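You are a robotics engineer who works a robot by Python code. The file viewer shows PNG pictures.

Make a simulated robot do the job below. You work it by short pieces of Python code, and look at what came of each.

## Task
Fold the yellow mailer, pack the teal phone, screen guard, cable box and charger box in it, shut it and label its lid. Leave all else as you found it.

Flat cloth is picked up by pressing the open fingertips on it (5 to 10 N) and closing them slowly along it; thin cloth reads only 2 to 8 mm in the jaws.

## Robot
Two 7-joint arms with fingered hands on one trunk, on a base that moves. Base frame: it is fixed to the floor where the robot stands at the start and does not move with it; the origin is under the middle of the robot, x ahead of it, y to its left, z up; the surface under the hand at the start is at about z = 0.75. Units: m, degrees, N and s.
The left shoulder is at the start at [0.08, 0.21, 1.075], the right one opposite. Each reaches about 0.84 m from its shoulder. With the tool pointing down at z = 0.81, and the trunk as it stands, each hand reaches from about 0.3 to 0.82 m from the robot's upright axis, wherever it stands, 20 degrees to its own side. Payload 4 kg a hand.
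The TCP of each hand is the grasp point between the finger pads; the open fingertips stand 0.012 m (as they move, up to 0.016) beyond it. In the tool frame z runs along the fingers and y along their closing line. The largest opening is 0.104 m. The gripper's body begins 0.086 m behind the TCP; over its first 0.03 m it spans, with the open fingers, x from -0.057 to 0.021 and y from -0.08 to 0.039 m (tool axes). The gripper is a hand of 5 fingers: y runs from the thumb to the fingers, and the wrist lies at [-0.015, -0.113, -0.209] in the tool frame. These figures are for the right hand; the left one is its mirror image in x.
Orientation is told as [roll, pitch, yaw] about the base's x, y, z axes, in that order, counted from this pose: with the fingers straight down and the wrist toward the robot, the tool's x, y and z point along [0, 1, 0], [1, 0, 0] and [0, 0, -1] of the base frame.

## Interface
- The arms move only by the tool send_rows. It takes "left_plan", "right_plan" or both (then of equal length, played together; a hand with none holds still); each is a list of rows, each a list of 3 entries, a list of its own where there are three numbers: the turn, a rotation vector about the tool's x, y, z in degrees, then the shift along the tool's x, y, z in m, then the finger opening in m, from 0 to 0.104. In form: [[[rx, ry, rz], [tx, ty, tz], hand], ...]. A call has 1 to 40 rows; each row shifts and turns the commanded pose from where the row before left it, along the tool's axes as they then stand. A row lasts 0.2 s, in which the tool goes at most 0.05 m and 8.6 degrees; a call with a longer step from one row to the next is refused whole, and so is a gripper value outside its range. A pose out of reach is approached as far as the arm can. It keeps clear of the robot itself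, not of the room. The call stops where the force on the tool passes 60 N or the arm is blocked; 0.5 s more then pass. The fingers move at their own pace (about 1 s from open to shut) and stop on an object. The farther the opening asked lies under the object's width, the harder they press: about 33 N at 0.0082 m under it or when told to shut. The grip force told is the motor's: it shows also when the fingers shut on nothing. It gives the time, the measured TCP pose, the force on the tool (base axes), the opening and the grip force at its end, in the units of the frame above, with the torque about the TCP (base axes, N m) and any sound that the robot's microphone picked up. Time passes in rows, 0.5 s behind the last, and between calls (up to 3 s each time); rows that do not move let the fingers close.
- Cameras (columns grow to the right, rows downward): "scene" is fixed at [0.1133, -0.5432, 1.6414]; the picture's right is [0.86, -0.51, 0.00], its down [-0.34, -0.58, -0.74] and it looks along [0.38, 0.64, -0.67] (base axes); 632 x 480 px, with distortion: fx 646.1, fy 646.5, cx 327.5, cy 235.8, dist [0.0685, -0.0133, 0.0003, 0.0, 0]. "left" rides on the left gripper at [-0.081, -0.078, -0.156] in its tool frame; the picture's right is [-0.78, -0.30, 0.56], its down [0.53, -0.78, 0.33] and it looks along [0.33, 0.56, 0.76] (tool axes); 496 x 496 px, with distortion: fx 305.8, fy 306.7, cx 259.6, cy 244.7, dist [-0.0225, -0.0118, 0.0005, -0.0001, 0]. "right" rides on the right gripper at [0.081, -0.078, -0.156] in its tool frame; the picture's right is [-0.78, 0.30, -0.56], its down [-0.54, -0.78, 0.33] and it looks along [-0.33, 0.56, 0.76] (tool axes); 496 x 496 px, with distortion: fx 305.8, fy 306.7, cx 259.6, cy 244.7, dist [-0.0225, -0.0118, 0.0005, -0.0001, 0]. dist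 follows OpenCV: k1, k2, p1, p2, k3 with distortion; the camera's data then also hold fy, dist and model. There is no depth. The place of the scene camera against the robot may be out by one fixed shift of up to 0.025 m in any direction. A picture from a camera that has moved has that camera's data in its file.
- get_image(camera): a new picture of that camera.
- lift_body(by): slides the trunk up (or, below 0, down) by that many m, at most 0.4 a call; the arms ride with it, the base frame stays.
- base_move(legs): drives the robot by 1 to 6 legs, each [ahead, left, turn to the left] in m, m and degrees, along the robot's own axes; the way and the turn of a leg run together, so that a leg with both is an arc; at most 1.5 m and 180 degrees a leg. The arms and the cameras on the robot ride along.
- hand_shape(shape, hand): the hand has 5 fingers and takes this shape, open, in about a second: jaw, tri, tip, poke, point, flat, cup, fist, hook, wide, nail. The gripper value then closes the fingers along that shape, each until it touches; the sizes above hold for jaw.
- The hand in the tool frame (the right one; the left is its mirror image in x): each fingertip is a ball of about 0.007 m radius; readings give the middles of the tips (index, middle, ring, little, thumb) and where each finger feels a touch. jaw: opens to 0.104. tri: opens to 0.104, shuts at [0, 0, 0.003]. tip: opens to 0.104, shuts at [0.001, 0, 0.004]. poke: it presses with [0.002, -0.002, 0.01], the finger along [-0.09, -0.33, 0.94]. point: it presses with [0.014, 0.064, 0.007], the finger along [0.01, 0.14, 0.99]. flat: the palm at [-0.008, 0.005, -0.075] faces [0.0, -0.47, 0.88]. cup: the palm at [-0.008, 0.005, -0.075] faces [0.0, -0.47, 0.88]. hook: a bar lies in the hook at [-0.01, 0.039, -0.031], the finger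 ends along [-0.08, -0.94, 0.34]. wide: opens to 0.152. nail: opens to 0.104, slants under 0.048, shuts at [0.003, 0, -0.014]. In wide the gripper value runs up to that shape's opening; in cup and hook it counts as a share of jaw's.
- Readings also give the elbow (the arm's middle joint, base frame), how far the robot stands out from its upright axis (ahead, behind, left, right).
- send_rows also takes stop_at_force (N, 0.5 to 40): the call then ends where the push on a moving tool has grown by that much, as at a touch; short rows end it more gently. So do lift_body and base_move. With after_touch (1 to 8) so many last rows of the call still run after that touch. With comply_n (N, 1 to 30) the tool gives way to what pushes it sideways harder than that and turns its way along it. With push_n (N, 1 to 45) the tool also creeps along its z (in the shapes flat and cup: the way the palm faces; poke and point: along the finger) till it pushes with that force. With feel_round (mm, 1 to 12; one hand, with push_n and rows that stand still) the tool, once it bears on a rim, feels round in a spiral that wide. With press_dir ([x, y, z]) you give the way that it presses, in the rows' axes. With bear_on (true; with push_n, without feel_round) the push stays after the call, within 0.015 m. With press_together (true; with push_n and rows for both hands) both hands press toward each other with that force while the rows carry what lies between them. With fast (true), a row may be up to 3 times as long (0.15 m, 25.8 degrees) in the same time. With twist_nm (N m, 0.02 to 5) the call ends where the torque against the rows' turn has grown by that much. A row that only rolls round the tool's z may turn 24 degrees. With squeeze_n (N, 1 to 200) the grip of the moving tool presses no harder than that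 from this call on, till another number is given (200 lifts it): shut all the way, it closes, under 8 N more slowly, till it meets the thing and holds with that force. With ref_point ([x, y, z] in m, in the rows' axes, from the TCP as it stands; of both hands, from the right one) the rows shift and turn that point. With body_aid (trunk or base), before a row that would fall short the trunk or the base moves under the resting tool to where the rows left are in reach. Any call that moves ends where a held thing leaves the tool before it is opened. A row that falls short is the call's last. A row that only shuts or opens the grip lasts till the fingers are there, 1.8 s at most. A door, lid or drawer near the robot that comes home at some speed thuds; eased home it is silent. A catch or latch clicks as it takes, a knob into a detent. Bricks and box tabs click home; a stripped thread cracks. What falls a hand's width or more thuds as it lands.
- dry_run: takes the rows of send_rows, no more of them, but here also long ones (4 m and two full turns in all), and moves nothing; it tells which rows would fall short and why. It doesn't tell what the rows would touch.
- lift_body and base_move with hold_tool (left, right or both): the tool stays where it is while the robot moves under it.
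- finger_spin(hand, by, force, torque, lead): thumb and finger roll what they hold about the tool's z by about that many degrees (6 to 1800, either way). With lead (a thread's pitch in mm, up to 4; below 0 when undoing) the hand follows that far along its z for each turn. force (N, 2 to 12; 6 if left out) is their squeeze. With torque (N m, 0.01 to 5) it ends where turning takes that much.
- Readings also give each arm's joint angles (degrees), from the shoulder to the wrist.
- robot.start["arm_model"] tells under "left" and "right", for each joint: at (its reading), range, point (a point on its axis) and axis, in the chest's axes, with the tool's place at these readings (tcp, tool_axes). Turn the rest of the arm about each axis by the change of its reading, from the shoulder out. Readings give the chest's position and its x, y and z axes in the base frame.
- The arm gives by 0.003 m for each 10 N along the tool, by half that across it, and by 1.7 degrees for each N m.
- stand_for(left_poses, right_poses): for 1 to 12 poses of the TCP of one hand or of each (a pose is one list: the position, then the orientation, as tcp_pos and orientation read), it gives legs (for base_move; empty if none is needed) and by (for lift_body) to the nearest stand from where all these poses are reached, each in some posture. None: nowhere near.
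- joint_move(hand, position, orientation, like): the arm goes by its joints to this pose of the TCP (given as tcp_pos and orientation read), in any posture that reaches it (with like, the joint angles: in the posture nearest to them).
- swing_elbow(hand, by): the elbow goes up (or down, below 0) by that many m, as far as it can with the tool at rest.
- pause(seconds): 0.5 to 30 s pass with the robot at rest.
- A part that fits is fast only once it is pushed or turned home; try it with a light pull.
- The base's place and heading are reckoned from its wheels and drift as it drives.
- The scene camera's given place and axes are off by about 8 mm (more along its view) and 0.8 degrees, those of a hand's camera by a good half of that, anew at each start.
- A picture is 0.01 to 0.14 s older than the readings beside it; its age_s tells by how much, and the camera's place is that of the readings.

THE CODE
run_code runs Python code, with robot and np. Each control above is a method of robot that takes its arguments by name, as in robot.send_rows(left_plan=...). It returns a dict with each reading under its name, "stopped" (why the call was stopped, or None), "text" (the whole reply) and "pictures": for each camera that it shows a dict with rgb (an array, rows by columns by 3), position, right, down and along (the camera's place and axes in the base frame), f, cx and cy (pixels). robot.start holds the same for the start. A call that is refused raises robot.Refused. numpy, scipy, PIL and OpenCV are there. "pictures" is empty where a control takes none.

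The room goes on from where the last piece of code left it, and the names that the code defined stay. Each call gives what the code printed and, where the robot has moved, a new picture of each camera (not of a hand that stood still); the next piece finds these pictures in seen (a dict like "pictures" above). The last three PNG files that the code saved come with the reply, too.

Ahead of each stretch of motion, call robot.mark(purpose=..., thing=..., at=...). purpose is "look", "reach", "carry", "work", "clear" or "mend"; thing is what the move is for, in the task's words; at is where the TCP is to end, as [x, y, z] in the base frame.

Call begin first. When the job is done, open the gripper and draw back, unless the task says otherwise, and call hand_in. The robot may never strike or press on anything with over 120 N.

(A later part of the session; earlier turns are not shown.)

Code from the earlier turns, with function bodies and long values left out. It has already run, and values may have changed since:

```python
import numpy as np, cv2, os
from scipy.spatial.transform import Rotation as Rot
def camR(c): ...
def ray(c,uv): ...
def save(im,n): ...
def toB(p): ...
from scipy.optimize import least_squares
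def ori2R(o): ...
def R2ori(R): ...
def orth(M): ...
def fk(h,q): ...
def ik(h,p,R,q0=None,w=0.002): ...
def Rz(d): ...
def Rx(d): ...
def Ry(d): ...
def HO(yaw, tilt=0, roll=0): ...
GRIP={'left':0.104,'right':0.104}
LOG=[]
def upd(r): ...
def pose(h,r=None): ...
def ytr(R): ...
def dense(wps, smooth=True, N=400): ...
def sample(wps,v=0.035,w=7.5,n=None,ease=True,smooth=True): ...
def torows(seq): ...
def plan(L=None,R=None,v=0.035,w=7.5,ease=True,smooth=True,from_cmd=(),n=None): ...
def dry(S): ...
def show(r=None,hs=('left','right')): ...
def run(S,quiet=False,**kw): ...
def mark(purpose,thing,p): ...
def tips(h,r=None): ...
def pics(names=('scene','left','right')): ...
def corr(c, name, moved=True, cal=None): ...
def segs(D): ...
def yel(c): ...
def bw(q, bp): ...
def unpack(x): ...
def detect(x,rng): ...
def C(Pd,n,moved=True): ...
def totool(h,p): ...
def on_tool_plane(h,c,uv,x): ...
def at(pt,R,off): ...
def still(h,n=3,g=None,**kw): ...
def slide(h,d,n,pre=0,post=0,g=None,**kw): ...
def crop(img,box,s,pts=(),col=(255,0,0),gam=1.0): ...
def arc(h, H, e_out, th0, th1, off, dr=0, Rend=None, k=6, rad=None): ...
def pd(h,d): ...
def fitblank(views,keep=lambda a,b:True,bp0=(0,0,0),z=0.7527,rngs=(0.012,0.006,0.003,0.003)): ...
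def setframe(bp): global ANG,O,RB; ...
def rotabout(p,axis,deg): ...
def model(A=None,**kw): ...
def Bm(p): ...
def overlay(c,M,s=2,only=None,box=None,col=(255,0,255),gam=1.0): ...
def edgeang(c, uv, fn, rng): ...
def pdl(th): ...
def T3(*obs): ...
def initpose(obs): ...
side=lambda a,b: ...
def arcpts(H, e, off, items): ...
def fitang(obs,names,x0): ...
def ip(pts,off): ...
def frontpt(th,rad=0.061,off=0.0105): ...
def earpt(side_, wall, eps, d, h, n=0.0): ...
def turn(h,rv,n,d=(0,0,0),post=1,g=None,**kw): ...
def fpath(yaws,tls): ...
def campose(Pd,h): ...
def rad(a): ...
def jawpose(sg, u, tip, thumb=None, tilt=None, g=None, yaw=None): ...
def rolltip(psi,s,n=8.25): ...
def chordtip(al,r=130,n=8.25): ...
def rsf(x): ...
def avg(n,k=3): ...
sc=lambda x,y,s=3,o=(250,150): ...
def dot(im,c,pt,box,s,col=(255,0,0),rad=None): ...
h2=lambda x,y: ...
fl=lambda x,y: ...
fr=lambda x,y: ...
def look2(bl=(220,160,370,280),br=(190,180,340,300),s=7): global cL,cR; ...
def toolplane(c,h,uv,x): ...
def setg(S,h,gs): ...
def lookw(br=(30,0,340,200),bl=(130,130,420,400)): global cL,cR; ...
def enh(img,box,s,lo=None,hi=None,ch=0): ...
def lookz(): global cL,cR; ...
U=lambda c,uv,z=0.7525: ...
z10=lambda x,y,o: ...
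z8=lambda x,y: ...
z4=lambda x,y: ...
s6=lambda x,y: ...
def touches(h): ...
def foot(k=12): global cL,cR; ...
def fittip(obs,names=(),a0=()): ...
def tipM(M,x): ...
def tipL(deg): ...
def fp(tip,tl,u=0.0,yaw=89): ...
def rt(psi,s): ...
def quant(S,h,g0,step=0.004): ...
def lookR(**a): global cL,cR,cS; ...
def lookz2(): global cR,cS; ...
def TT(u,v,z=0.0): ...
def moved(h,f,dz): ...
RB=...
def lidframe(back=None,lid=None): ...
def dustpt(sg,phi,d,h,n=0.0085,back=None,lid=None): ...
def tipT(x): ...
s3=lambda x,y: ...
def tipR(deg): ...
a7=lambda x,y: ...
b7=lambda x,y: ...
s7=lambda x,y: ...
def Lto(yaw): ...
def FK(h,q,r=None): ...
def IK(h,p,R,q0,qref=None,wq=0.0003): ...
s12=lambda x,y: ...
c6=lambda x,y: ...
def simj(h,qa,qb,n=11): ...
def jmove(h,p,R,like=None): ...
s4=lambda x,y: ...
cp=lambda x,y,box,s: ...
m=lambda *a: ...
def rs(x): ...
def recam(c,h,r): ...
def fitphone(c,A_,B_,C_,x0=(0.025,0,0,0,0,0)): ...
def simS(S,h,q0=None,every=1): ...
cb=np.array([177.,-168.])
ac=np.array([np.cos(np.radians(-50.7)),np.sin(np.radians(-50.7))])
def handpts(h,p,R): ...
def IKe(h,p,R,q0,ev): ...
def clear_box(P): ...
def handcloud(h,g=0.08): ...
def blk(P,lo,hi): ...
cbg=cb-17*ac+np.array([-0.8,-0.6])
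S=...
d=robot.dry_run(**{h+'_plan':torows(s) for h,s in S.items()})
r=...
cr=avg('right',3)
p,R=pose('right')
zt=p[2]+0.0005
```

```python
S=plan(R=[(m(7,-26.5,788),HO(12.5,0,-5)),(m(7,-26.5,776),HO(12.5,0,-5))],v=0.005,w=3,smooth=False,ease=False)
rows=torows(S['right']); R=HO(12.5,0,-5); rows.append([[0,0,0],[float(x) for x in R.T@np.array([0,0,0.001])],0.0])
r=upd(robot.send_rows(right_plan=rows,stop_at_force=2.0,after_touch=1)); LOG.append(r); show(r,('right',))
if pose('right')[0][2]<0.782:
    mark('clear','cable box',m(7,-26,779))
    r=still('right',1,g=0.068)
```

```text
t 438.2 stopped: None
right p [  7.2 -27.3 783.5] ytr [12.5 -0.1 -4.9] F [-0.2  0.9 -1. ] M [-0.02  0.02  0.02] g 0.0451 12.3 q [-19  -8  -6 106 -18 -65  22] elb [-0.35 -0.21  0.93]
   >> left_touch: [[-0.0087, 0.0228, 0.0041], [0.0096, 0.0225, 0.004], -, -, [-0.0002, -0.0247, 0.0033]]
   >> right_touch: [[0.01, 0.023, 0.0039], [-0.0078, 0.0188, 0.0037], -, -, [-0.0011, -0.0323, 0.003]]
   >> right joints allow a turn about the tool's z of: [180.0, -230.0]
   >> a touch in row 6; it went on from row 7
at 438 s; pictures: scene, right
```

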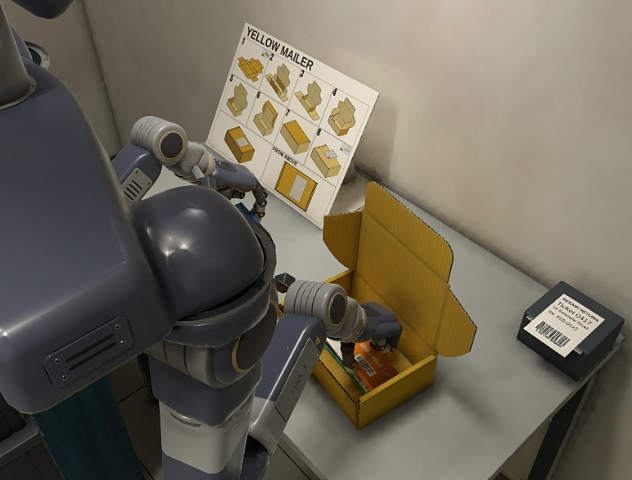

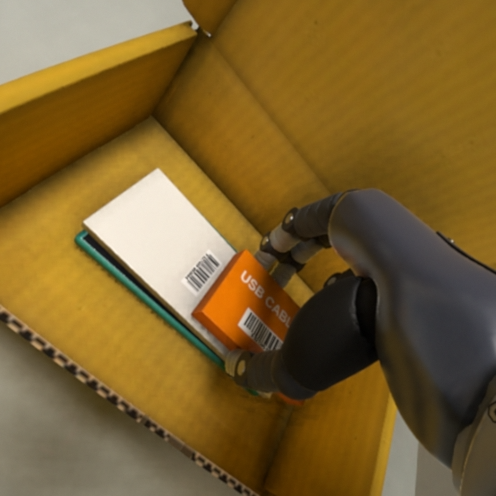

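```python
Hh,al,nin=lidframe(); Cr=Hh+al*0.1445; print(np.round(Hh*1000,1),np.round(Cr*1000,1),al,nin)
def Rv(a): return Rot.from_rotvec([0,-np.radians(a),0]).as_matrix()   # folds 'up' toward the robot
print(Rv(90)@np.array([0,0,1.]))
Rs=Rv(-2.2)@HO(0,0,90); print(np.round(Rs,2))
pp=Cr+al*0.046+m(0,-80,0)
SR=plan(R=[(m(6,-28,830),HO(10,0,0)),(m(0,-50,875),HO(6,0,14)),(m(8,-130,950),HO(0,0,50)),(m(60,-160,1010),HO(0,0,82)),(pp+m(0,-45,0),Rs)],v=0.04,w=8)
q=simS(SR,'right',every=2)
SA={'right':[(Cr+Rv(a*100/120)@(al*0.046)+m(0,-80,0),Rv(a)@Rs,0) for a in np.linspace(0,120,9)]}
q=simS(SA,'right',q0=q)
```

```text
[ 80.9   0.  826.2] [ 86.4   0.  970.6] [0.03761655 0.         0.99929225] [-0.99929225  0.          0.03761655]
[-1.00000000e+00  0.00000000e+00  2.22044605e-16]
[[ 0.04  1.   -0.  ]
 [ 0.    0.    1.  ]
 [ 1.   -0.04 -0.  ]]
0 [  7. -27. 784.] [12.5 -0.1 -4.9] [-19  -8  -6 106 -18 -65  21] 0.0 step 0
2 [  5. -29. 839.] [9.3 0.1 2.4] [-17  -7  -3 116 -10 -73  19] 0.0 step 6
4 [  0. -57. 884.] [ 5.4  0.2 17.6] [ -8 -10   6 125  12 -76  12] 0.0 step 12
6 [  2. -95. 917.] [ 2.8  0.5 33.2] [  3  -9  19 124  38 -82   3] 0.0 step 13
8 [   7. -128.  947.] [ 0.2  0.1 48.7] [ 11  -4  28 119  57 -91   1] 0.0 step 8
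10 [  24. -148.  981.] [ 0.  -0.  64.4] [ 16   3  32 109  69 -98   5] 0.0 step 5
12 [  56. -160. 1008.] [ 0.  -0.  80.1] [ 17  10  34  98  78 -98   9] 0.0 step 6
14 [  88. -125. 1017.] [-0.  -2.2 90. ] [ 11  10  32  93  83 -88  13] 0.0 step 4
0 [  88.  -80. 1017.] [ 0.  -2.2 90. ] [  5   5  27  97  84 -78  14] 0.0 step 10
1 [  78.  -80. 1016.] [ 0.  12.8 90. ] [  4   3  28  93  95 -77  -6] 0.0 step 20
2 [  69.  -80. 1013.] [ 0.  27.8 90. ] [  4   3  28  87 105 -80 -25] 0.0 step 19
3 [  60.  -80. 1008.] [ 0.  42.8 90. ] [  4   5  29  80 112 -87 -43] 0.0 step 18
4 [  52.  -80. 1001.] [ 0.  57.8 90. ] [  4   9  29  73 116 -97 -59] 0.0 step 16
5 [ 46. -80. 993.] [-0.  72.8 90. ] [   6   14   29   64  116 -107  -73] 0.0 step 15
6 [ 42. -80. 984.] [ 0.  87.8 90. ] [  20   18   10   56  121 -114  -90] 0.001 step 20
7 [ 41. -80. 974.] [-180.    77.2  -90. ] [  46   27  -42   48  141 -114 -114] 0.001 step 52
8 [ 41. -80. 964.] [-180.    62.2  -90. ] [  52   42  -81   43  163 -114 -142] 0.052 step 38
at 438 s; pictures: none, as the robot has not moved
```

```python
for gam in (25,35):
    Rs=Rv(-2.2)@HO(0,0,90-gam)
    SA={'right':[(Cr+Rv(a*100/120)@(al*0.046)+m(0,-78,0),Rv(a)@Rs,0) for a in np.linspace(0,125,7)]}
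    print(gam); q=simS(SA,'right',q0=[5,5,27,97,70,-85,14])
    print('wrist',[np.round((p_+R_@m(-15,-113,-209))*1000).tolist() for p_,R_,g_ in SA['right'][::3]],'cam',[np.round((p_+R_@m(81,-78,-156))*1000).tolist() for p_,R_,g_ in SA['right'][::2]])
```

```text
25
0 [  88.  -78. 1017.] [ 0.  -2.2 65. ] [  6  13  25 108  59 -89  19] 0.0 step 11
1 [  74.  -78. 1015.] [ 0.  18.6 65. ] [  5   1  25 110  75 -73  -6] 0.0 step 25
2 [  62.  -78. 1009.] [-0.  39.5 65. ] [  7  -6  23 104  96 -67 -39] 0.0 step 33
3 [  51.  -78. 1000.] [ 0.  60.3 65. ] [  8  -7  20  94 115 -73 -70] 0.0 step 32
4 [ 44. -78. 988.] [ 0.  81.1 65. ] [  9  -2  20  81 125 -88 -95] 0.0 step 25
5 [ 41. -78. 975.] [ 180.   78. -115.] [   9    7   20   65  126 -106 -116] 0.0 step 20
6 [ 41. -78. 961.] [ 180.    57.2 -115. ] [  51   21  -47   48  145 -114 -147] 0.002 step 67
wrist [[-22.0, -274.0, 1096.0], [-70.0, -274.0, 939.0], [40.0, -274.0, 826.0]] cam [[16.0, -185.0, 1159.0], [-87.0, -185.0, 1067.0], [-106.0, -185.0, 933.0], [-33.0, -185.0, 820.0]]
35
0 [  88.  -78. 1017.] [ 0.  -2.2 55. ] [  6  16  22 112  49 -93  20] 0.0 step 21
1 [  74.  -78. 1015.] [ 0.  18.6 55. ] [  6   1  22 116  63 -73  -2] 0.0 step 22
2 [  62.  -78. 1009.] [ 0.  39.5 55. ] [  8 -10  19 112  87 -59 -37] 0.0 step 35
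3 [  51.  -78. 1000.] [ 0.  60.3 55. ] [ 13 -13  13 102 113 -63 -75] 0.0 step 38
4 [ 44. -78. 988.] [-0.  81.1 55. ] [  15   -9   11   87  128  -78 -103] 0.0 step 28
5 [ 41. -78. 975.] [-180.   78. -125.] [  15    0   11   70  133  -98 -124] 0.0 step 21
6 [ 41. -78. 961.] [-180.    57.2 -125. ] [  39   13  -23   50  140 -114 -148] 0.002 step 34
wrist [[-21.0, -258.0, 1128.0], [-98.0, -258.0, 955.0], [12.0, -258.0, 808.0]] cam [[16.0, -159.0, 1175.0], [-98.0, -159.0, 1080.0], [-122.0, -159.0, 935.0], [-47.0, -159.0, 811.0]]
at 438 s; pictures: none, as the robot has not moved
```

```python
mark('clear','cable box',m(6,-28,830))
r=still('right',1,g=0.068)
Rs=Rv(-2.2)@HO(0,0,65); pp=Cr+al*0.045+m(0,-82,0); pre=pp-Rs[:,2]*0.05
SR=plan(R=[(m(6,-28,830),HO(10,0,0)),(m(0,-48,878),HO(6,0,10)),(m(8,-118,960),HO(0,0,40)),(m(55,-150,1025),HO(0,0,60)),(pre,Rs)],n=17)
SL=plan(L=[(m(-52,190,866),HO(0)),(m(-42,105,866),HO(0)),(m(-8,52,850),HO(0)),(m(3.5,45,815),HO(0)),(m(3.5,45,789),HO(0))],n=12)
S={'right':SR['right'],'left':[SL['left'][0]]*5+SL['left']}
setg(S,'right',lambda i:0.068 if i<7 else 0.036)
for (a,Ra,_),(b,Rb,_) in zip(S['right'],S['left']):
    P=a+handcloud('right',0.06)@Ra.T; Q=b+handcloud('left',0.046)@Rb.T
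    print(np.round(a*1000),np.round(b*1000),'lid',round(blk(P,(80,-169,826),(90,105,965))),'tuck',round(blk(P,(85,-101,965),(90,101,1039))),'hands',round(np.linalg.norm(P[:,None]-Q[None],axis=2).min()*1000))
d=robot.dry_run(**{h+'_plan':torows(s) for h,s in S.items()}); print(d['text'].split('\n')[0])
if 'every row is in reach' in d['text']:
    mark('carry','charger box',m(3.5,45,781))
    r=run(S)
```

```text
t 439.7 stopped: None
right p [  7.4 -27.2 783.8] ytr [12.5 -0.1 -4.9] F [0.5 0.2 0.6] M [0.   0.   0.02] g 0.0697 0.2 q [-19  -8  -6 106 -18 -65  21] elb [-0.35 -0.21  0.93]
   >> left_mean force: [-0.08, -0.08, -0.55]
   >> left_touch: [[-0.0089, 0.0236, 0.0038], [0.0088, 0.0228, 0.0043], -, -, [0.0001, -0.025, 0.0032]]
   >> right_mean force: [0.02, 0.06, 0.02]
   >> right joints allow a turn about the tool's z of: [180.0, -230.0]
[  7. -27. 784.] [-48. 301. 864.] lid 24 tuck 95 hands 154
[  7. -27. 796.] [-48. 301. 864.] lid 24 tuck 85 hands 152
[  6. -28. 819.] [-48. 301. 864.] lid 25 tuck 66 hands 152
[  5. -30. 843.] [-48. 301. 864.] lid 27 tuck 50 hands 162
[  1. -40. 864.] [-48. 301. 864.] lid 32 tuck 43 hands 179
[  0. -51. 883.] [-48. 301. 864.] lid 34 tuck 44 hands 200
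[  0. -63. 899.] [-49. 286. 865.] lid 34 tuck 45 hands 211
[  1. -75. 912.] [-51. 256. 865.] lid 33 tuck 42 hands 209
[  3. -87. 925.] [-52. 226. 866.] lid 32 tuck 39 hands 208
[   4. -100.  937.] [-52. 197. 866.] lid 31 tuck 37 hands 209
[   6. -111.  950.] [-51. 167. 866.] lid 29 tuck 37 hands 204
[   9. -121.  965.] [-48. 137. 866.] lid 27 tuck 34 hands 182
[  17. -132.  983.] [-43. 108. 866.] lid 29 tuck 33 hands 163
[  29. -141. 1001.] [-31.  81. 863.] lid 41 tuck 35 hands 146
[  44. -148. 1017.] [-14.  58. 855.] lid 46 tuck 40 hands 131
[  62. -148. 1028.] [  0.  47. 833.] lid 46 tuck 44 hands 126
[  80. -135. 1035.] [  4.  45. 804.] lid 42 tuck 44 hands 137
[  89. -127. 1037.] [  4.  45. 789.] lid 43 tuck 47 hands 147
every row is in reach
t 443.8 stopped: None
right p [  89.1 -125.5 1035.5] ytr [ 0.  -2.1 64.8] F [ 0.1 -0.3 -0.6] M [ 0.01 -0.02  0.03] g 0.0351 0.1 q [ 13  19  28 106  60 -99  18] elb [-0.22 -0.17  0.93]
left p [  2.5  44.5 792.5] ytr [ 0.  -0.1 -0.1] F [-0.2  1.  -0.8] M [-0.01  0.02 -0.02] g 0.042 12.0 q [-28   6 -18  95 -21 -72  40] elb [-0.34  0.24  0.93]
   >> left_touch: [[-0.0091, 0.0228, 0.0041], [0.0089, 0.0229, 0.0042], -, -, [-0.0006, -0.025, 0.003]]
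   >> left joints allow a turn about the tool's z of: [220.0, -150.0]
   >> right joints allow a turn about the tool's z of: [180.0, -170.0]
at 444 s; pictures: scene, right, left
```

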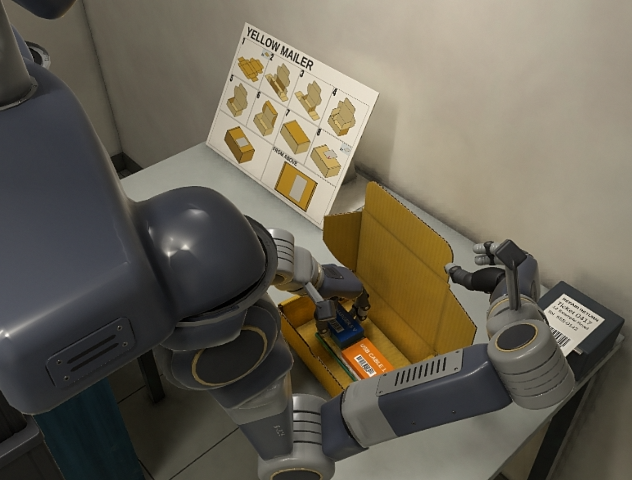

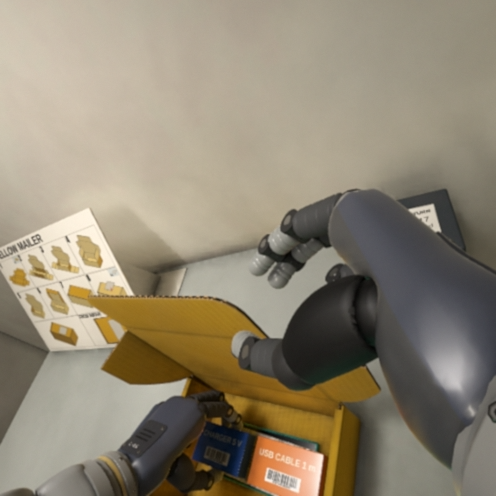

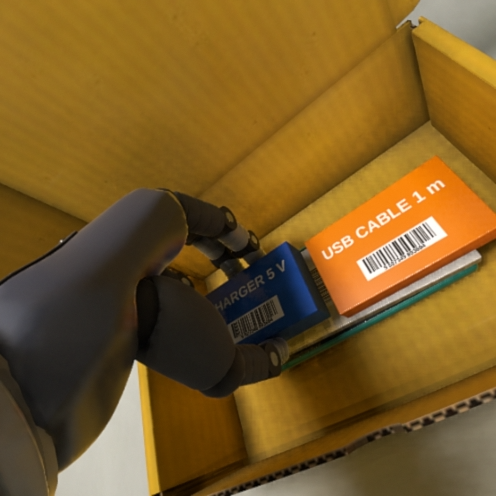

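```python
r=slide('left',[0.001,0.0005,-0.016],5,stop_at_force=5.0)
mark('work','mailer (hold it down)',m(3.5,45,780))
r=still('left',4,g=0.0,push_n=10,bear_on=True); print(r.get('left_touch'))
cr=avg('right',3); cs=avg('scene',3)
save(overlay(cr,model(),3,only=('dR','lid','tuck','back'),box=(70,250,420,496)),'a.png'); save(overlay(cs,model(),4,only=('dR','lid','tuck','front'),box=(260,160,520,400)),'b.png')
```

```text
t 445.3 stopped: stopped in row 5 (left hand): the force on the tool changed by as much as was asked; the commanded pose now lies on the row's line, as far along as the tool got
left p [  3.7  42.8 783.6] ytr [ 0.   0.2 -0.1] F [ 0.4  0.2 -0.9] M [ 0.02 -0.06  0.01] g 0.0425 12.1 q [-28   6 -18  93 -22 -69  40] elb [-0.34  0.24  0.93]
   >> left_touch: [[-0.0096, 0.0226, 0.0043], [0.0097, 0.0228, 0.0038], -, -, [0.0005, -0.0247, 0.0029]]
   >> left joints allow a turn about the tool's z of: [210.0, -150.0]
   >> stopped in row 5 (left hand): the force on the tool changed by as much as was asked; the commanded pose now lies on the row's line, as far along as the tool got
t 446.2 stopped: None
left p [  3.9  44.1 780.6] ytr [ 0.   0.5 -0.2] F [-0.1 -0.1 11. ] M [-0.04  0.06 -0.01] g 0.0424 11.2 q [-28   6 -17  93 -22 -69  40] elb [-0.34  0.24  0.93]
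   >> left_mean force: [0.21, -0.36, 6.69]
   >> left_still pressing with: 10
   >> left_touch: [[-0.009, 0.0234, 0.005], [0.009, 0.0234, 0.0035], -, -, [0.0001, -0.0246, 0.0024]]
   >> right_mean force: [0.05, 0.06, 0.01]
   >> left joints allow a turn about the tool's z of: [210.0, -150.0]
[[-0.009, 0.0234, 0.005], [0.009, 0.0234, 0.0035], None, None, [0.0001, -0.0246, 0.0024]]
at 446 s; pictures: scene, left, a.png, b.png
```

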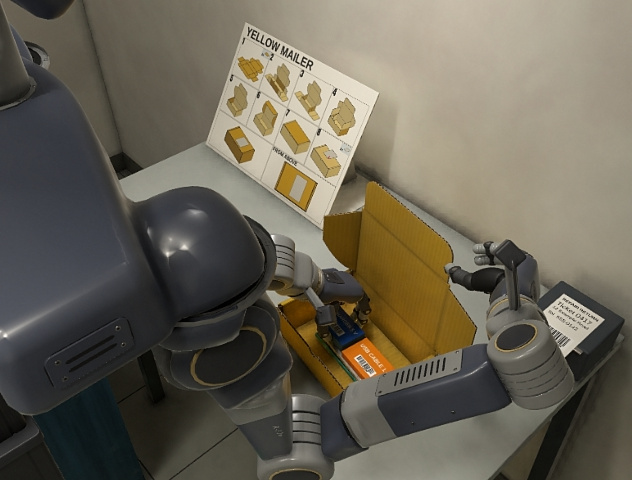

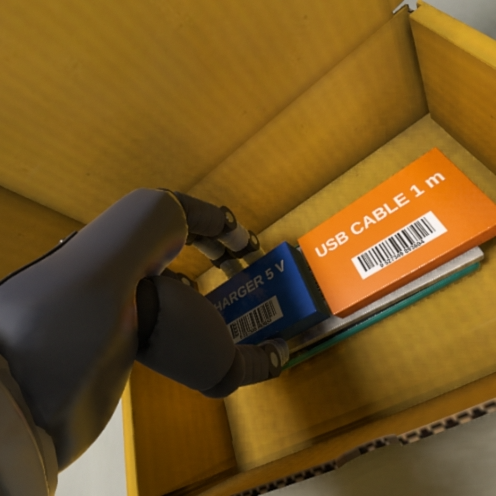

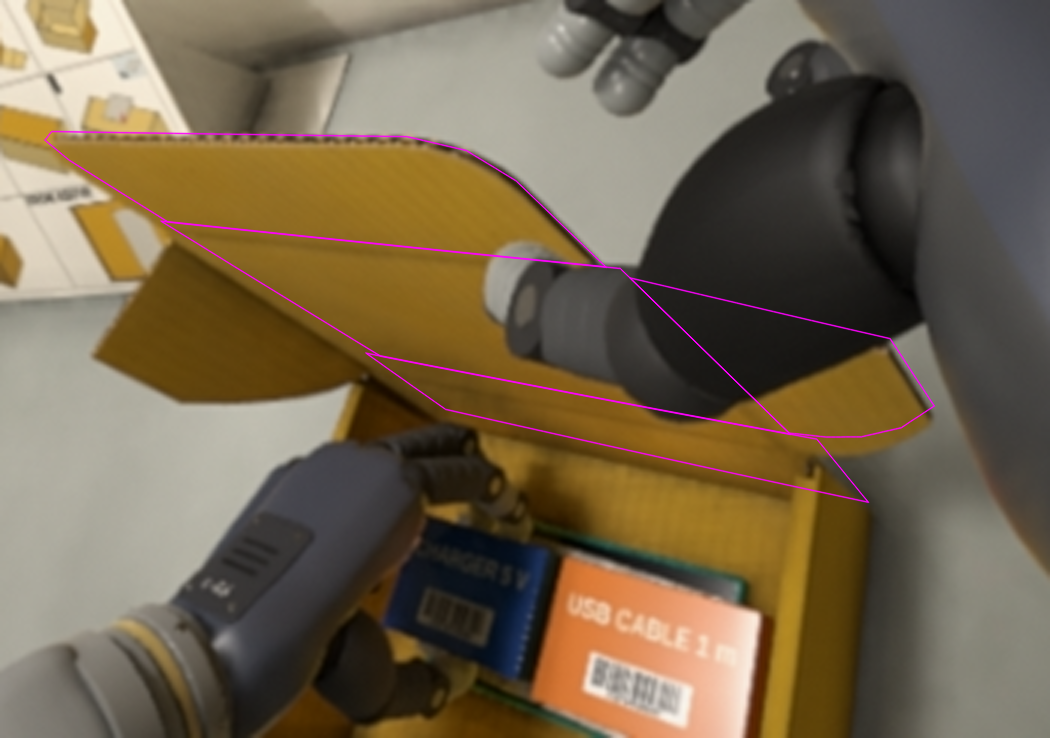

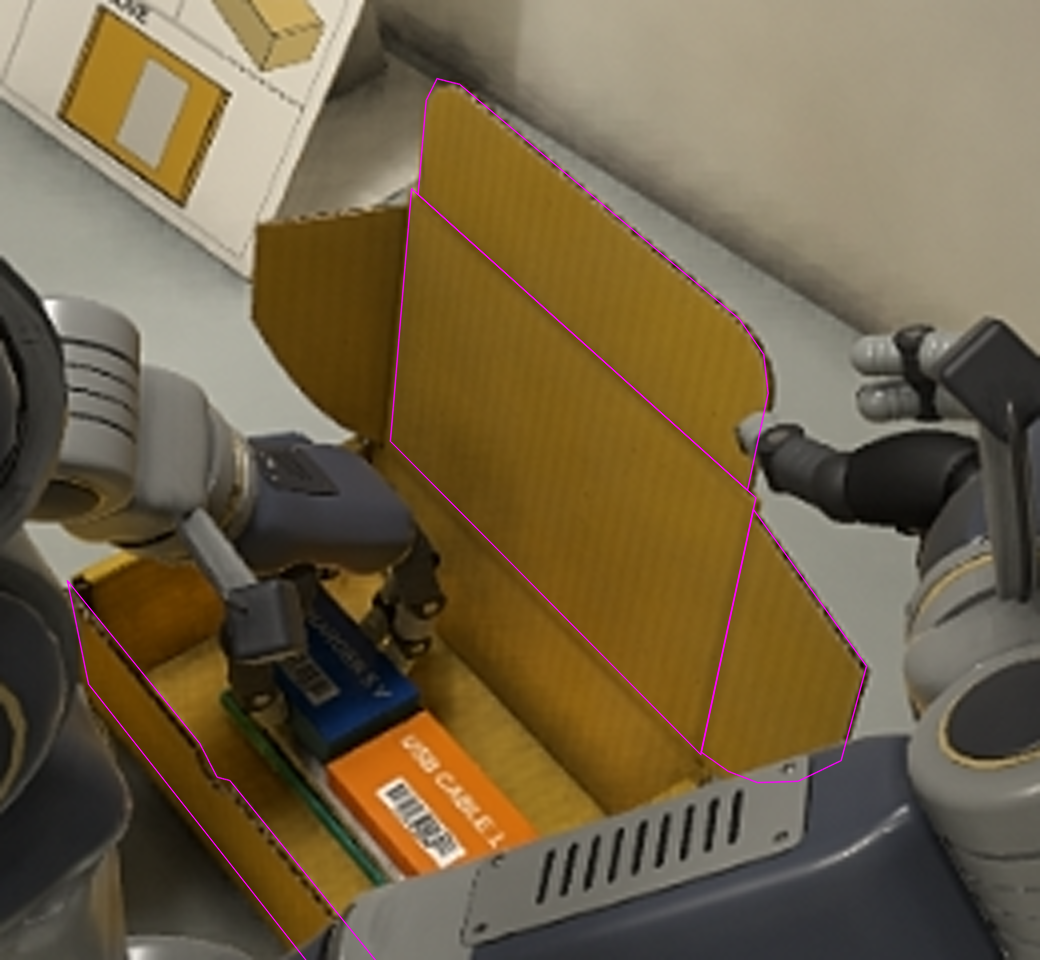

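```python
cl=avg('left',3)
save(crop(cr['rgb'],(80,280,260,400),7,gam=0.75),'a.png'); save(crop(cs['rgb'],(340,170,490,330),7,gam=0.75),'b.png'); save(overlay(cl,model(),2,only=('dR','lid','back','base')),'c.png')
```

```text
at 446 s; pictures: a.png, b.png, c.png
```

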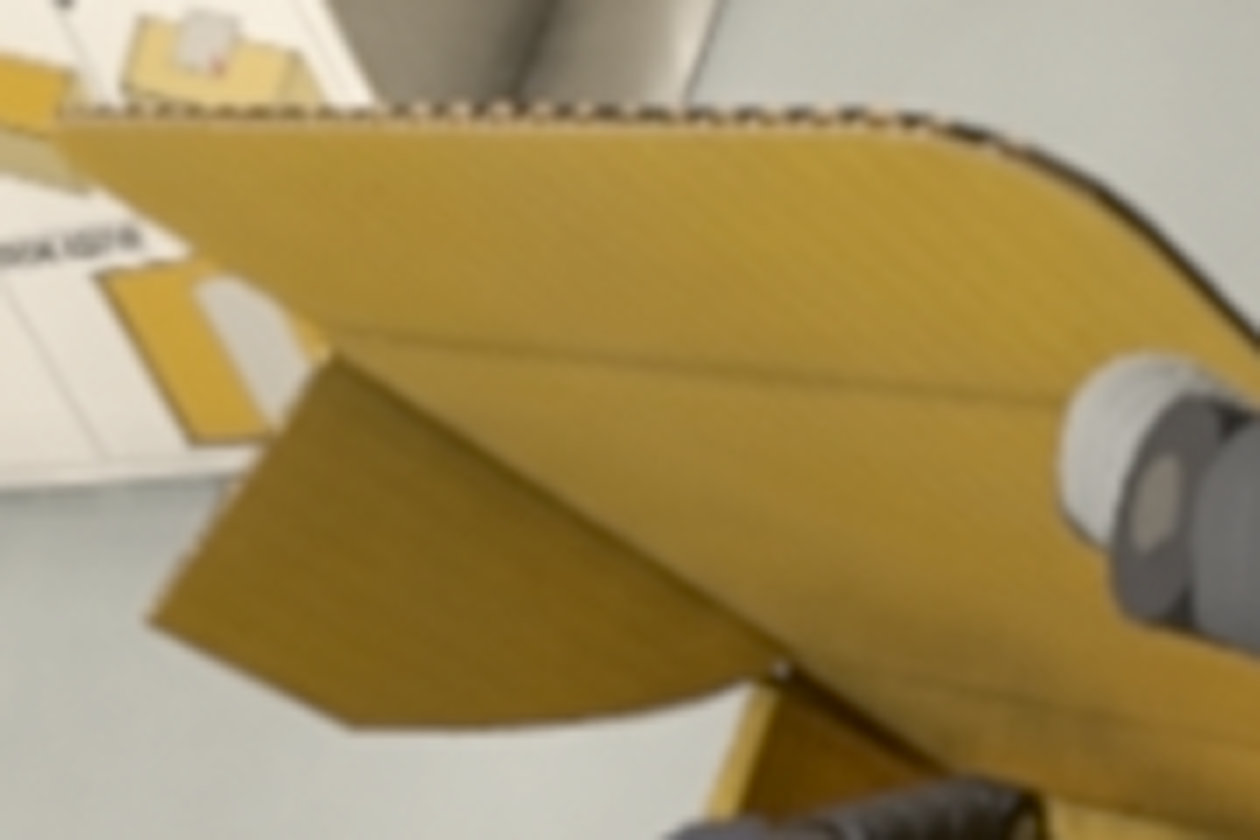

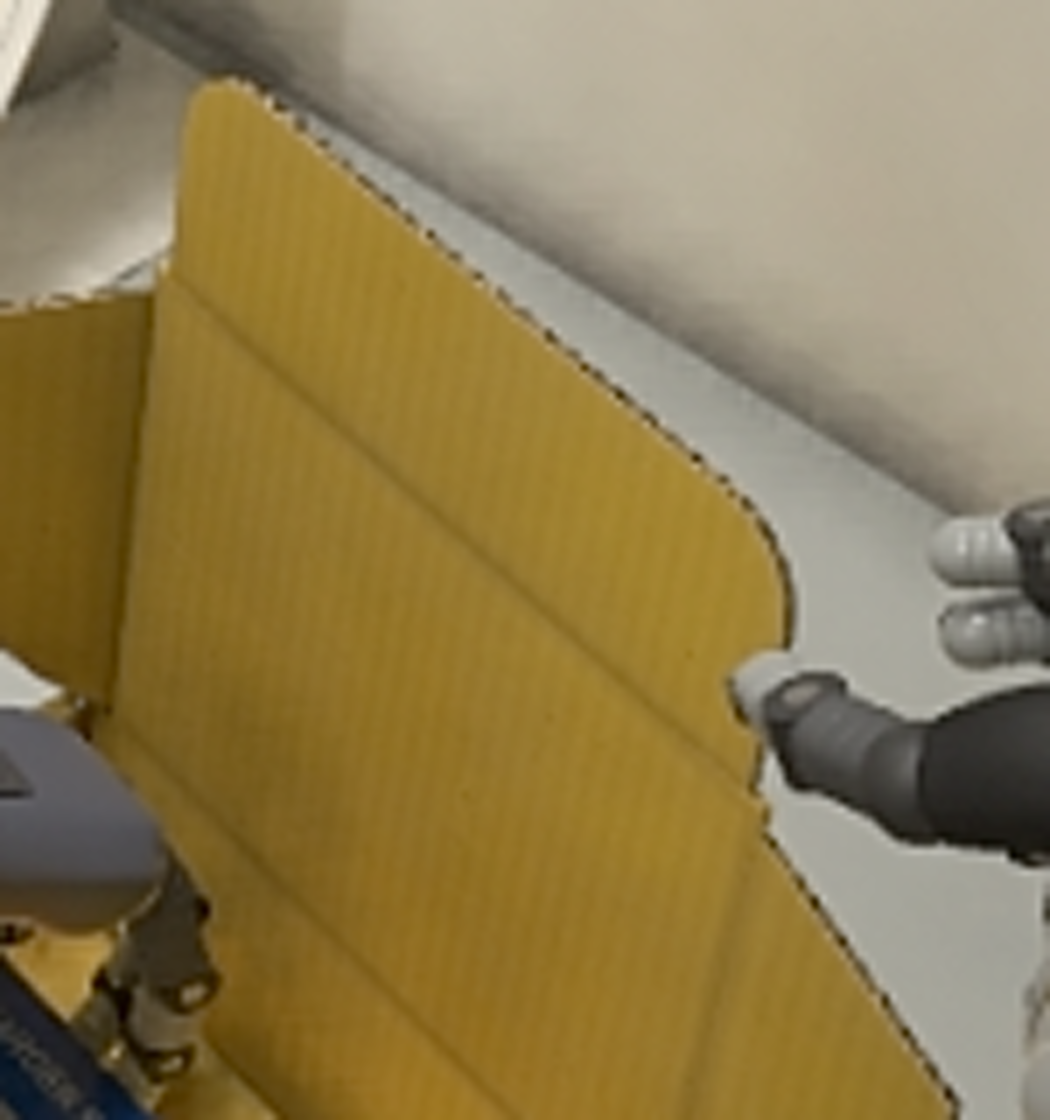

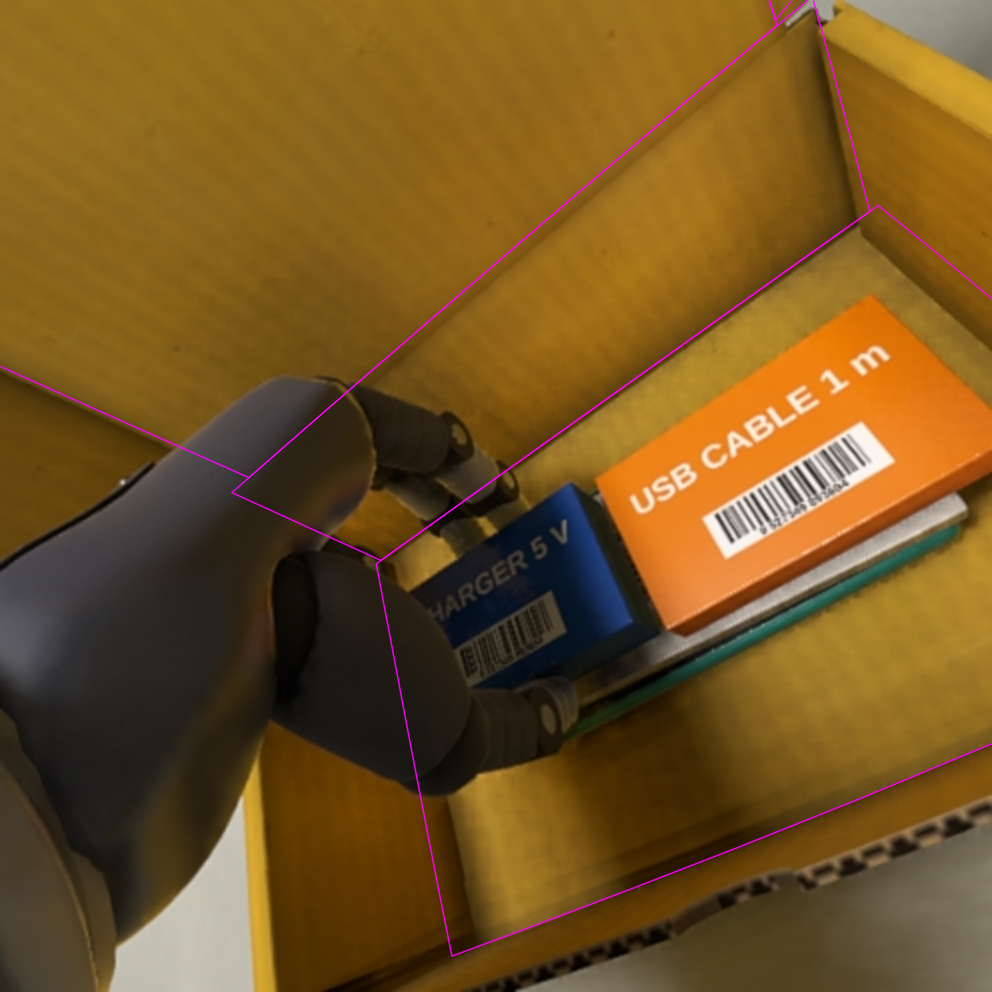

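```python
def linefit(obs,x0):
    def rs(x):
        out=[]
        for c,uv in obs:
            d=ray(c,np.array([uv],float))[0]@RB; o=toB(c['position'])
            n=np.cross(d,[0,1,0]); n/=np.linalg.norm(n); out.append((np.array([x[0],0,x[1]])-o)@n*1000)
        return out
    s=least_squares(rs,x0); print(np.round(s.x*1000,1),np.round(s.fun,1)); return s.x
ba=(80,280); bb=(340,170)
linefit([(cr,cp(340,332,ba,7)),(cr,cp(1050,408,ba,7)),(cs,cp(180,282,bb,7)),(cs,cp(745,795,bb,7))],[0.086,0.97]);
linefit([(cr,cp(200,113,ba,7)),(cr,cp(880,118,ba,7)),(cs,cp(280,112,bb,7)),(cs,cp(690,460,bb,7))],[0.086,1.03]);
linefit([(cr,cp(900,680,ba,7)),(cr,cp(1240,745,ba,7)),(cs,cp(130,738,bb,7)),(cs,cp(500,1112,bb,7)),(cl,h2(400,362)),(cl,h2(740,72))],[0.08,0.826]);
```

```text
[ 81. 976.] [ 0.3 -0.3 -0.4  0.4]
[  86.6 1039.7] [ 0.4 -0.5 -0.3  0.3]
[ 73.4 827.5] [ 0.9 -0.  -0.6 -1.   0.8  0. ]
at 446 s; pictures: none, as the robot has not moved
```

```python
Cr=m(83,0,974); at_=Rv(-3.5)@np.array([0,0,1.]); Rs=Rv(-3.5)@HO(0,0,65)
pp=Cr+at_*0.044+m(0,-81,0)-Rs[:,2]*0.0035
mark('reach','mailer tuck flap',pp)
S=plan(R=[(pp,Rs)],v=0.014); setg(S,'right',lambda i:0.036 if i<1 else 0.022)
r=run(S); print(r.get('right_touch'))
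r=still('right',2,g=0.0,squeeze_n=20); print(r['right_fingertips'])
```

```text
t 447.5 stopped: None
right p [  85.6  -83.4 1018.7] ytr [-0.1 -3.7 65. ] F [-0.6 -0.1  0.6] M [ 0.01 -0.03 -0.02] g 0.0213 0.1 q [  7  13  25 109  58 -91  20] elb [-0.24 -0.17  0.93]
   >> left_still pressing with: 10
   >> left_touch: [[-0.0088, 0.0229, 0.0043], [0.009, 0.0234, 0.0031], -, -, [-0.0001, -0.0259, 0.0031]]
   >> right joints allow a turn about the tool's z of: [50.0, -180.0]
None
t 449.0 stopped: None
right p [  85.7  -83.3 1018.8] ytr [-0.1 -3.7 65. ] F [0.9 1.2 0.5] M [ 0.03 -0.01 -0.03] g 0.0 19.9 q [  7  13  25 109  58 -91  20] elb [-0.24 -0.17  0.93]
   >> left_mean force: [-0.69, -0.17, 9.9]
   >> left_still pressing with: 10
   >> left_touch: [[-0.009, 0.023, 0.0041], [0.0091, 0.0229, 0.0032], -, -, [0.0002, -0.0257, 0.0036]]
   >> right_mean force: [0.05, -0.02, -0.04]
   >> right_touch: [[0.0077, -0.0001, 0.0039], [-0.0096, 0.0005, 0.0028], -, -, [-0.0003, -0.0027, 0.0017]]
   >> right joints allow a turn about the tool's z of: [50.0, -180.0]
[[0.0077, 0.004, 0.0041], [-0.0073, 0.0053, 0.0034], [-0.025, -0.0074, -0.0583], [-0.0358, -0.0083, -0.0648], [0.0, -0.0078, 0.0015]]
at 449 s; pictures: scene, right
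```

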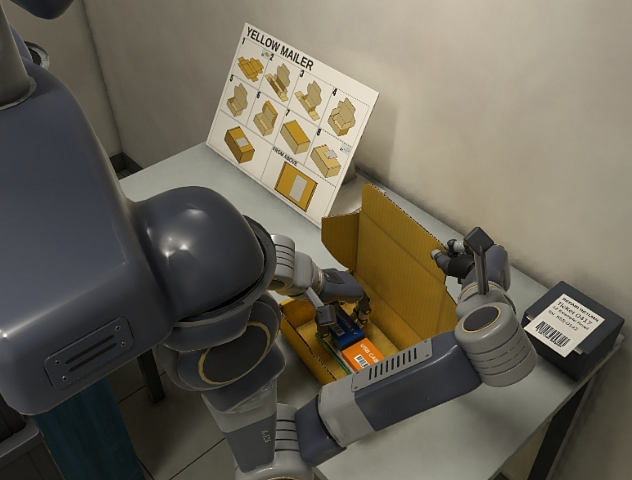

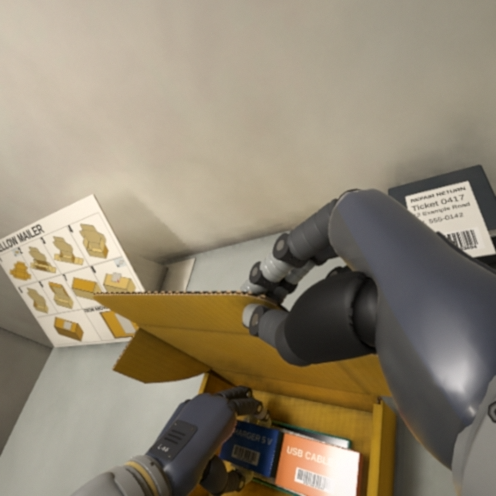

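```python
p,R=pose('right'); P0=p+R@m(0,-1.3,3); Cr=m(82.5,0,974); r0=P0-Cr; print(np.round(r0*1000,1))
def tuckarc(a0,a1,n,lag=10):
    out=[]
    for a in np.linspace(a0,a1,n+1):
        psi=a-lag*min(a/40,1); Ra=Rv(a)@R
        out.append((Cr+m(2*min(a/60,1),0,0)+Rv(psi)@r0-Ra@m(0,-1.3,3),Ra,0.0))
    return out
S={'right':tuckarc(0,95,16)}
d=robot.dry_run(right_plan=torows(S['right'])); print(d['text'].split('\n')[0])
if 'every row is in reach' in d['text']:
    mark('work','mailer tuck flap',S['right'][-1][0])
    r=run(S); print(r['right_fingertips'])
    cs=avg('scene',3); save(crop(cs['rgb'],(260,160,540,420),4,gam=0.8),'a.png')
```

```text
[  1.8 -80.6  43.6]
every row is in reach
t 452.7 stopped: None
right p [ 38.2 -84.8 982.8] ytr [-167.1   88.5 -128. ] F [-0.4  0.   2.1] M [ 0.11  0.09 -0.02] g 0.0 19.9 q [   8    1   22   74  127  -97 -105] elb [-0.31 -0.17  0.93]
   >> left_still pressing with: 10
   >> left_touch: [[-0.0081, 0.0232, 0.0044], [0.0079, 0.0222, 0.0033], -, -, [-0.0002, -0.0252, 0.0028]]
   >> right_touch: [[0.0106, 0.0043, 0.0033], [-0.0071, -0.001, 0.0035], -, -, [0.0005, -0.0018, 0.0026]]
   >> right joints allow a turn about the tool's z of: [90.0, -30.0]
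[[0.0089, 0.0072, 0.0049], [-0.0081, 0.0041, 0.0031], [-0.0251, -0.003, -0.0656], [-0.0368, -0.0053, -0.07], [0.0022, -0.0055, 0.0019]]
at 453 s; pictures: scene, right, a.png
```

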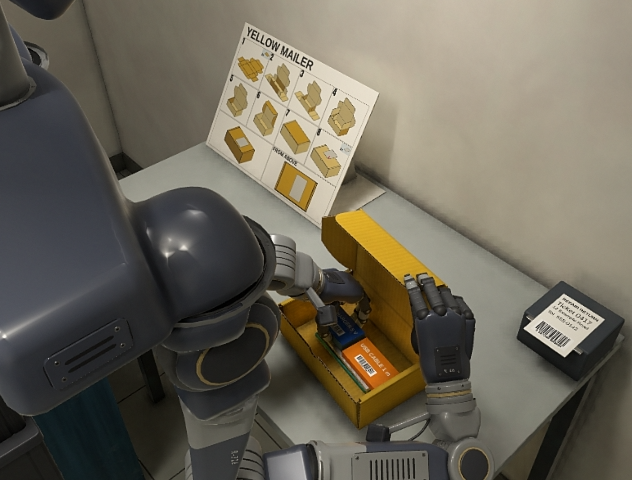

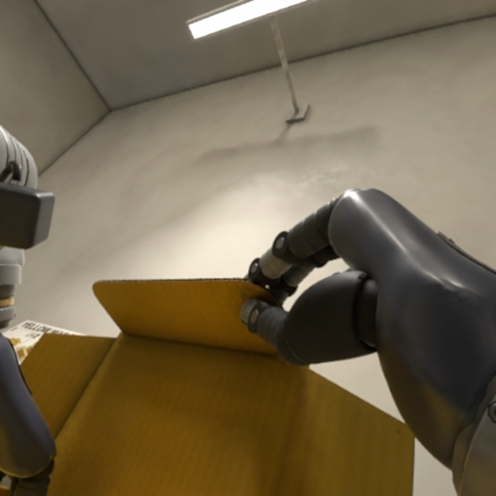

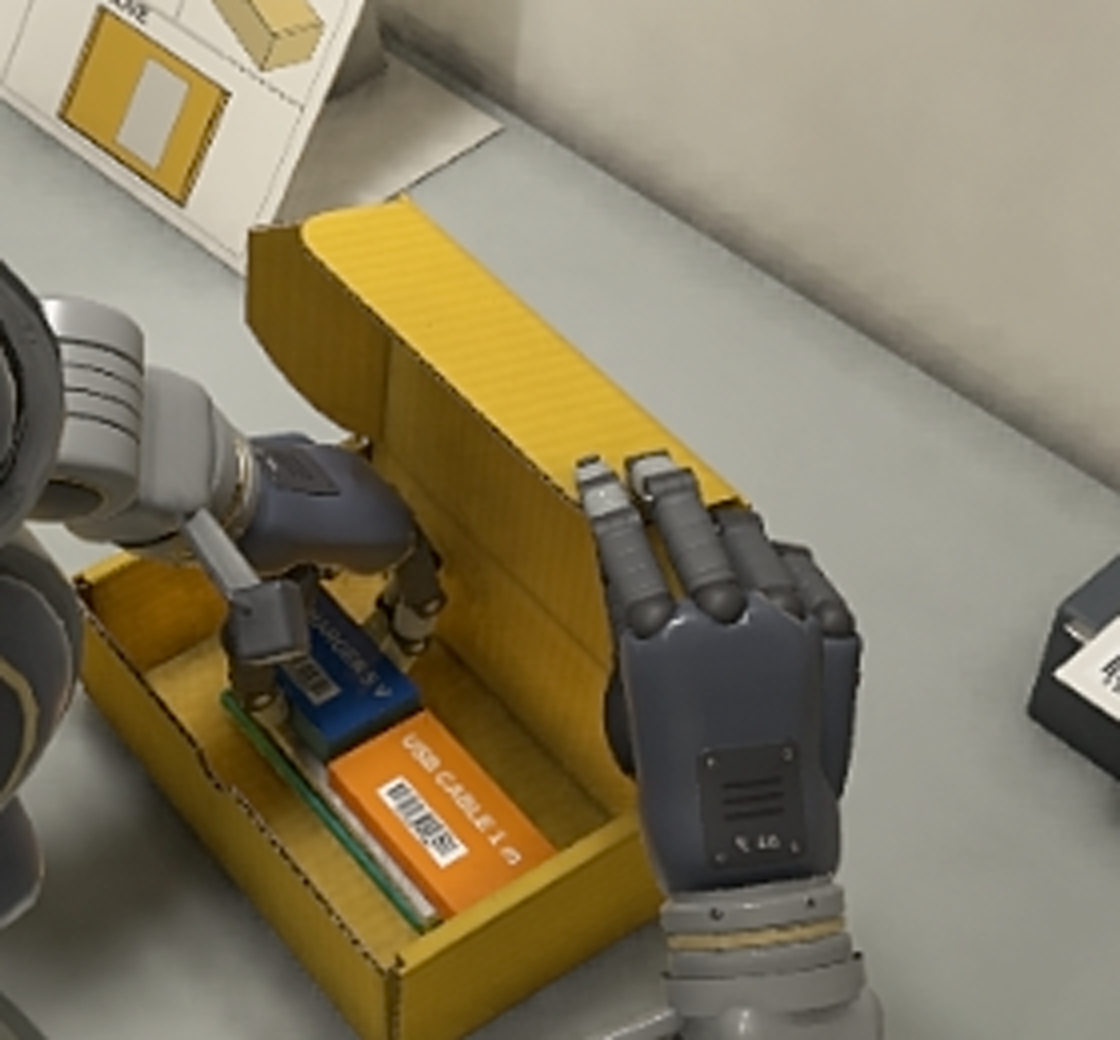

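```python
cr=avg('right',3); bc=(260,160)
a=linefit([(cr,(125,334.5)),(cr,(270,353.5)),(cs,cp(408,200,bc,4)),(cs,cp(738,497,bc,4))],[0.086,0.97])
b=linefit([(cr,(110,280)),(cr,(230,278.5)),(cs,cp(320,258,bc,4)),(cs,cp(570,495,bc,4))],[0.02,0.98])
print('tuck dir from vertical',np.degrees(np.arctan2(-(b-a)[0],(b-a)[1])),np.linalg.norm(b-a))
save(crop(cr['rgb'],(0,240,440,496),3,gam=0.6),'a.png')
```

```text
[ 83.7 967. ] [-0.   0.   0.2 -0.2]
[ 19.5 988.3] [-0.9  0.9  0.4 -0.4]
tuck dir from vertical 71.67537847081279 0.06769143917538674
at 453 s; pictures: a.png
```

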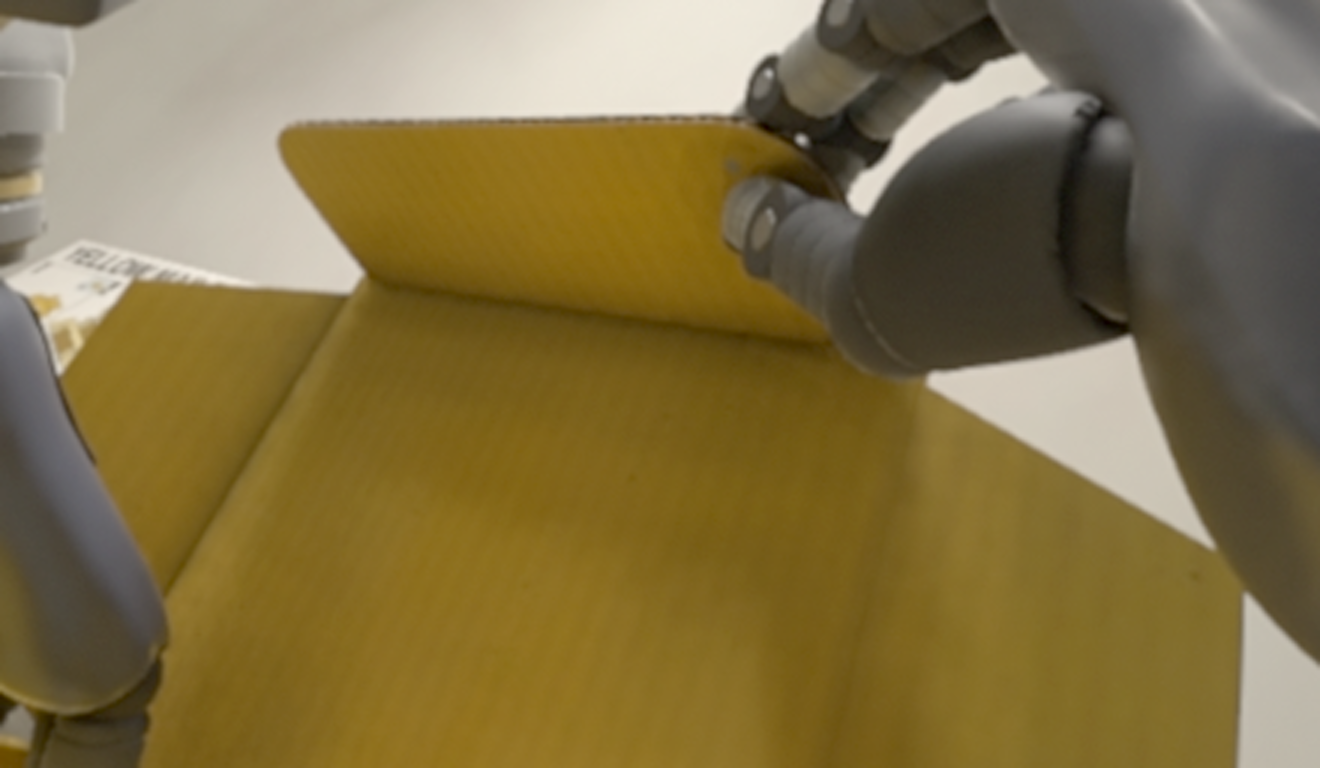

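```python
p,R=pose('right'); P0=p+R@m(0,0,3); Cr=m(83.5,0,969.5); r0=P0-Cr; print(np.round(r0*1000,1))
S={'right':[(Cr+Rv(f*25)@r0-(Rv(f*21)@R)@m(0,0,3),Rv(f*21)@R,0.0) for f in np.linspace(0,1,5)]}
simS(S,'right',every=4)
d=robot.dry_run(right_plan=torows(S['right'])); print(d['text'].split('\n')[0])
if 'every row is in reach' in d['text']:
    r=run(S); print(r['right_fingertips'])
    cs=avg('scene',3); cr=avg('right',3); save(crop(cs['rgb'],(260,160,540,420),4,gam=0.8),'a.png')
```

```text
[-44.  -82.1  13.3]
0 [ 38. -85. 983.] [-167.1   88.5 -128. ] [   8    1   22   74  127  -97 -105] 0.0 step 0
4 [ 37. -85. 963.] [-179.1   67.5 -115.9] [  26   12    1   55  129 -114 -128] 0.001 step 22
every row is in reach
t 454.1 stopped: None
right p [ 37.6 -83.4 960.2] ytr [-179.1   67.5 -115.7] F [-1.   3.1  0.3] M [0.07 0.13 0.01] g 0.0 19.5 q [  20   12    9   55  127 -116 -128] elb [-0.26 -0.18  0.93]
   >> left_still pressing with: 10
   >> left_touch: [[-0.0082, 0.0234, 0.0042], [0.0092, 0.0218, 0.0028], -, -, [-0.0002, -0.0244, 0.0028]]
   >> right_touch: [[0.008, 0.0029, 0.0037], [-0.0077, 0.0002, 0.0037], -, -, [-0.002, -0.0025, 0.0019]]
   >> right joints allow a turn about the tool's z of: [220.0, 0.0]
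[[0.0063, 0.0072, 0.0056], [-0.0085, 0.0041, 0.0044], [-0.0251, -0.003, -0.0656], [-0.0368, -0.0053, -0.07], [-0.0013, -0.007, 0.0024]]
at 454 s; pictures: scene, right, a.png
```

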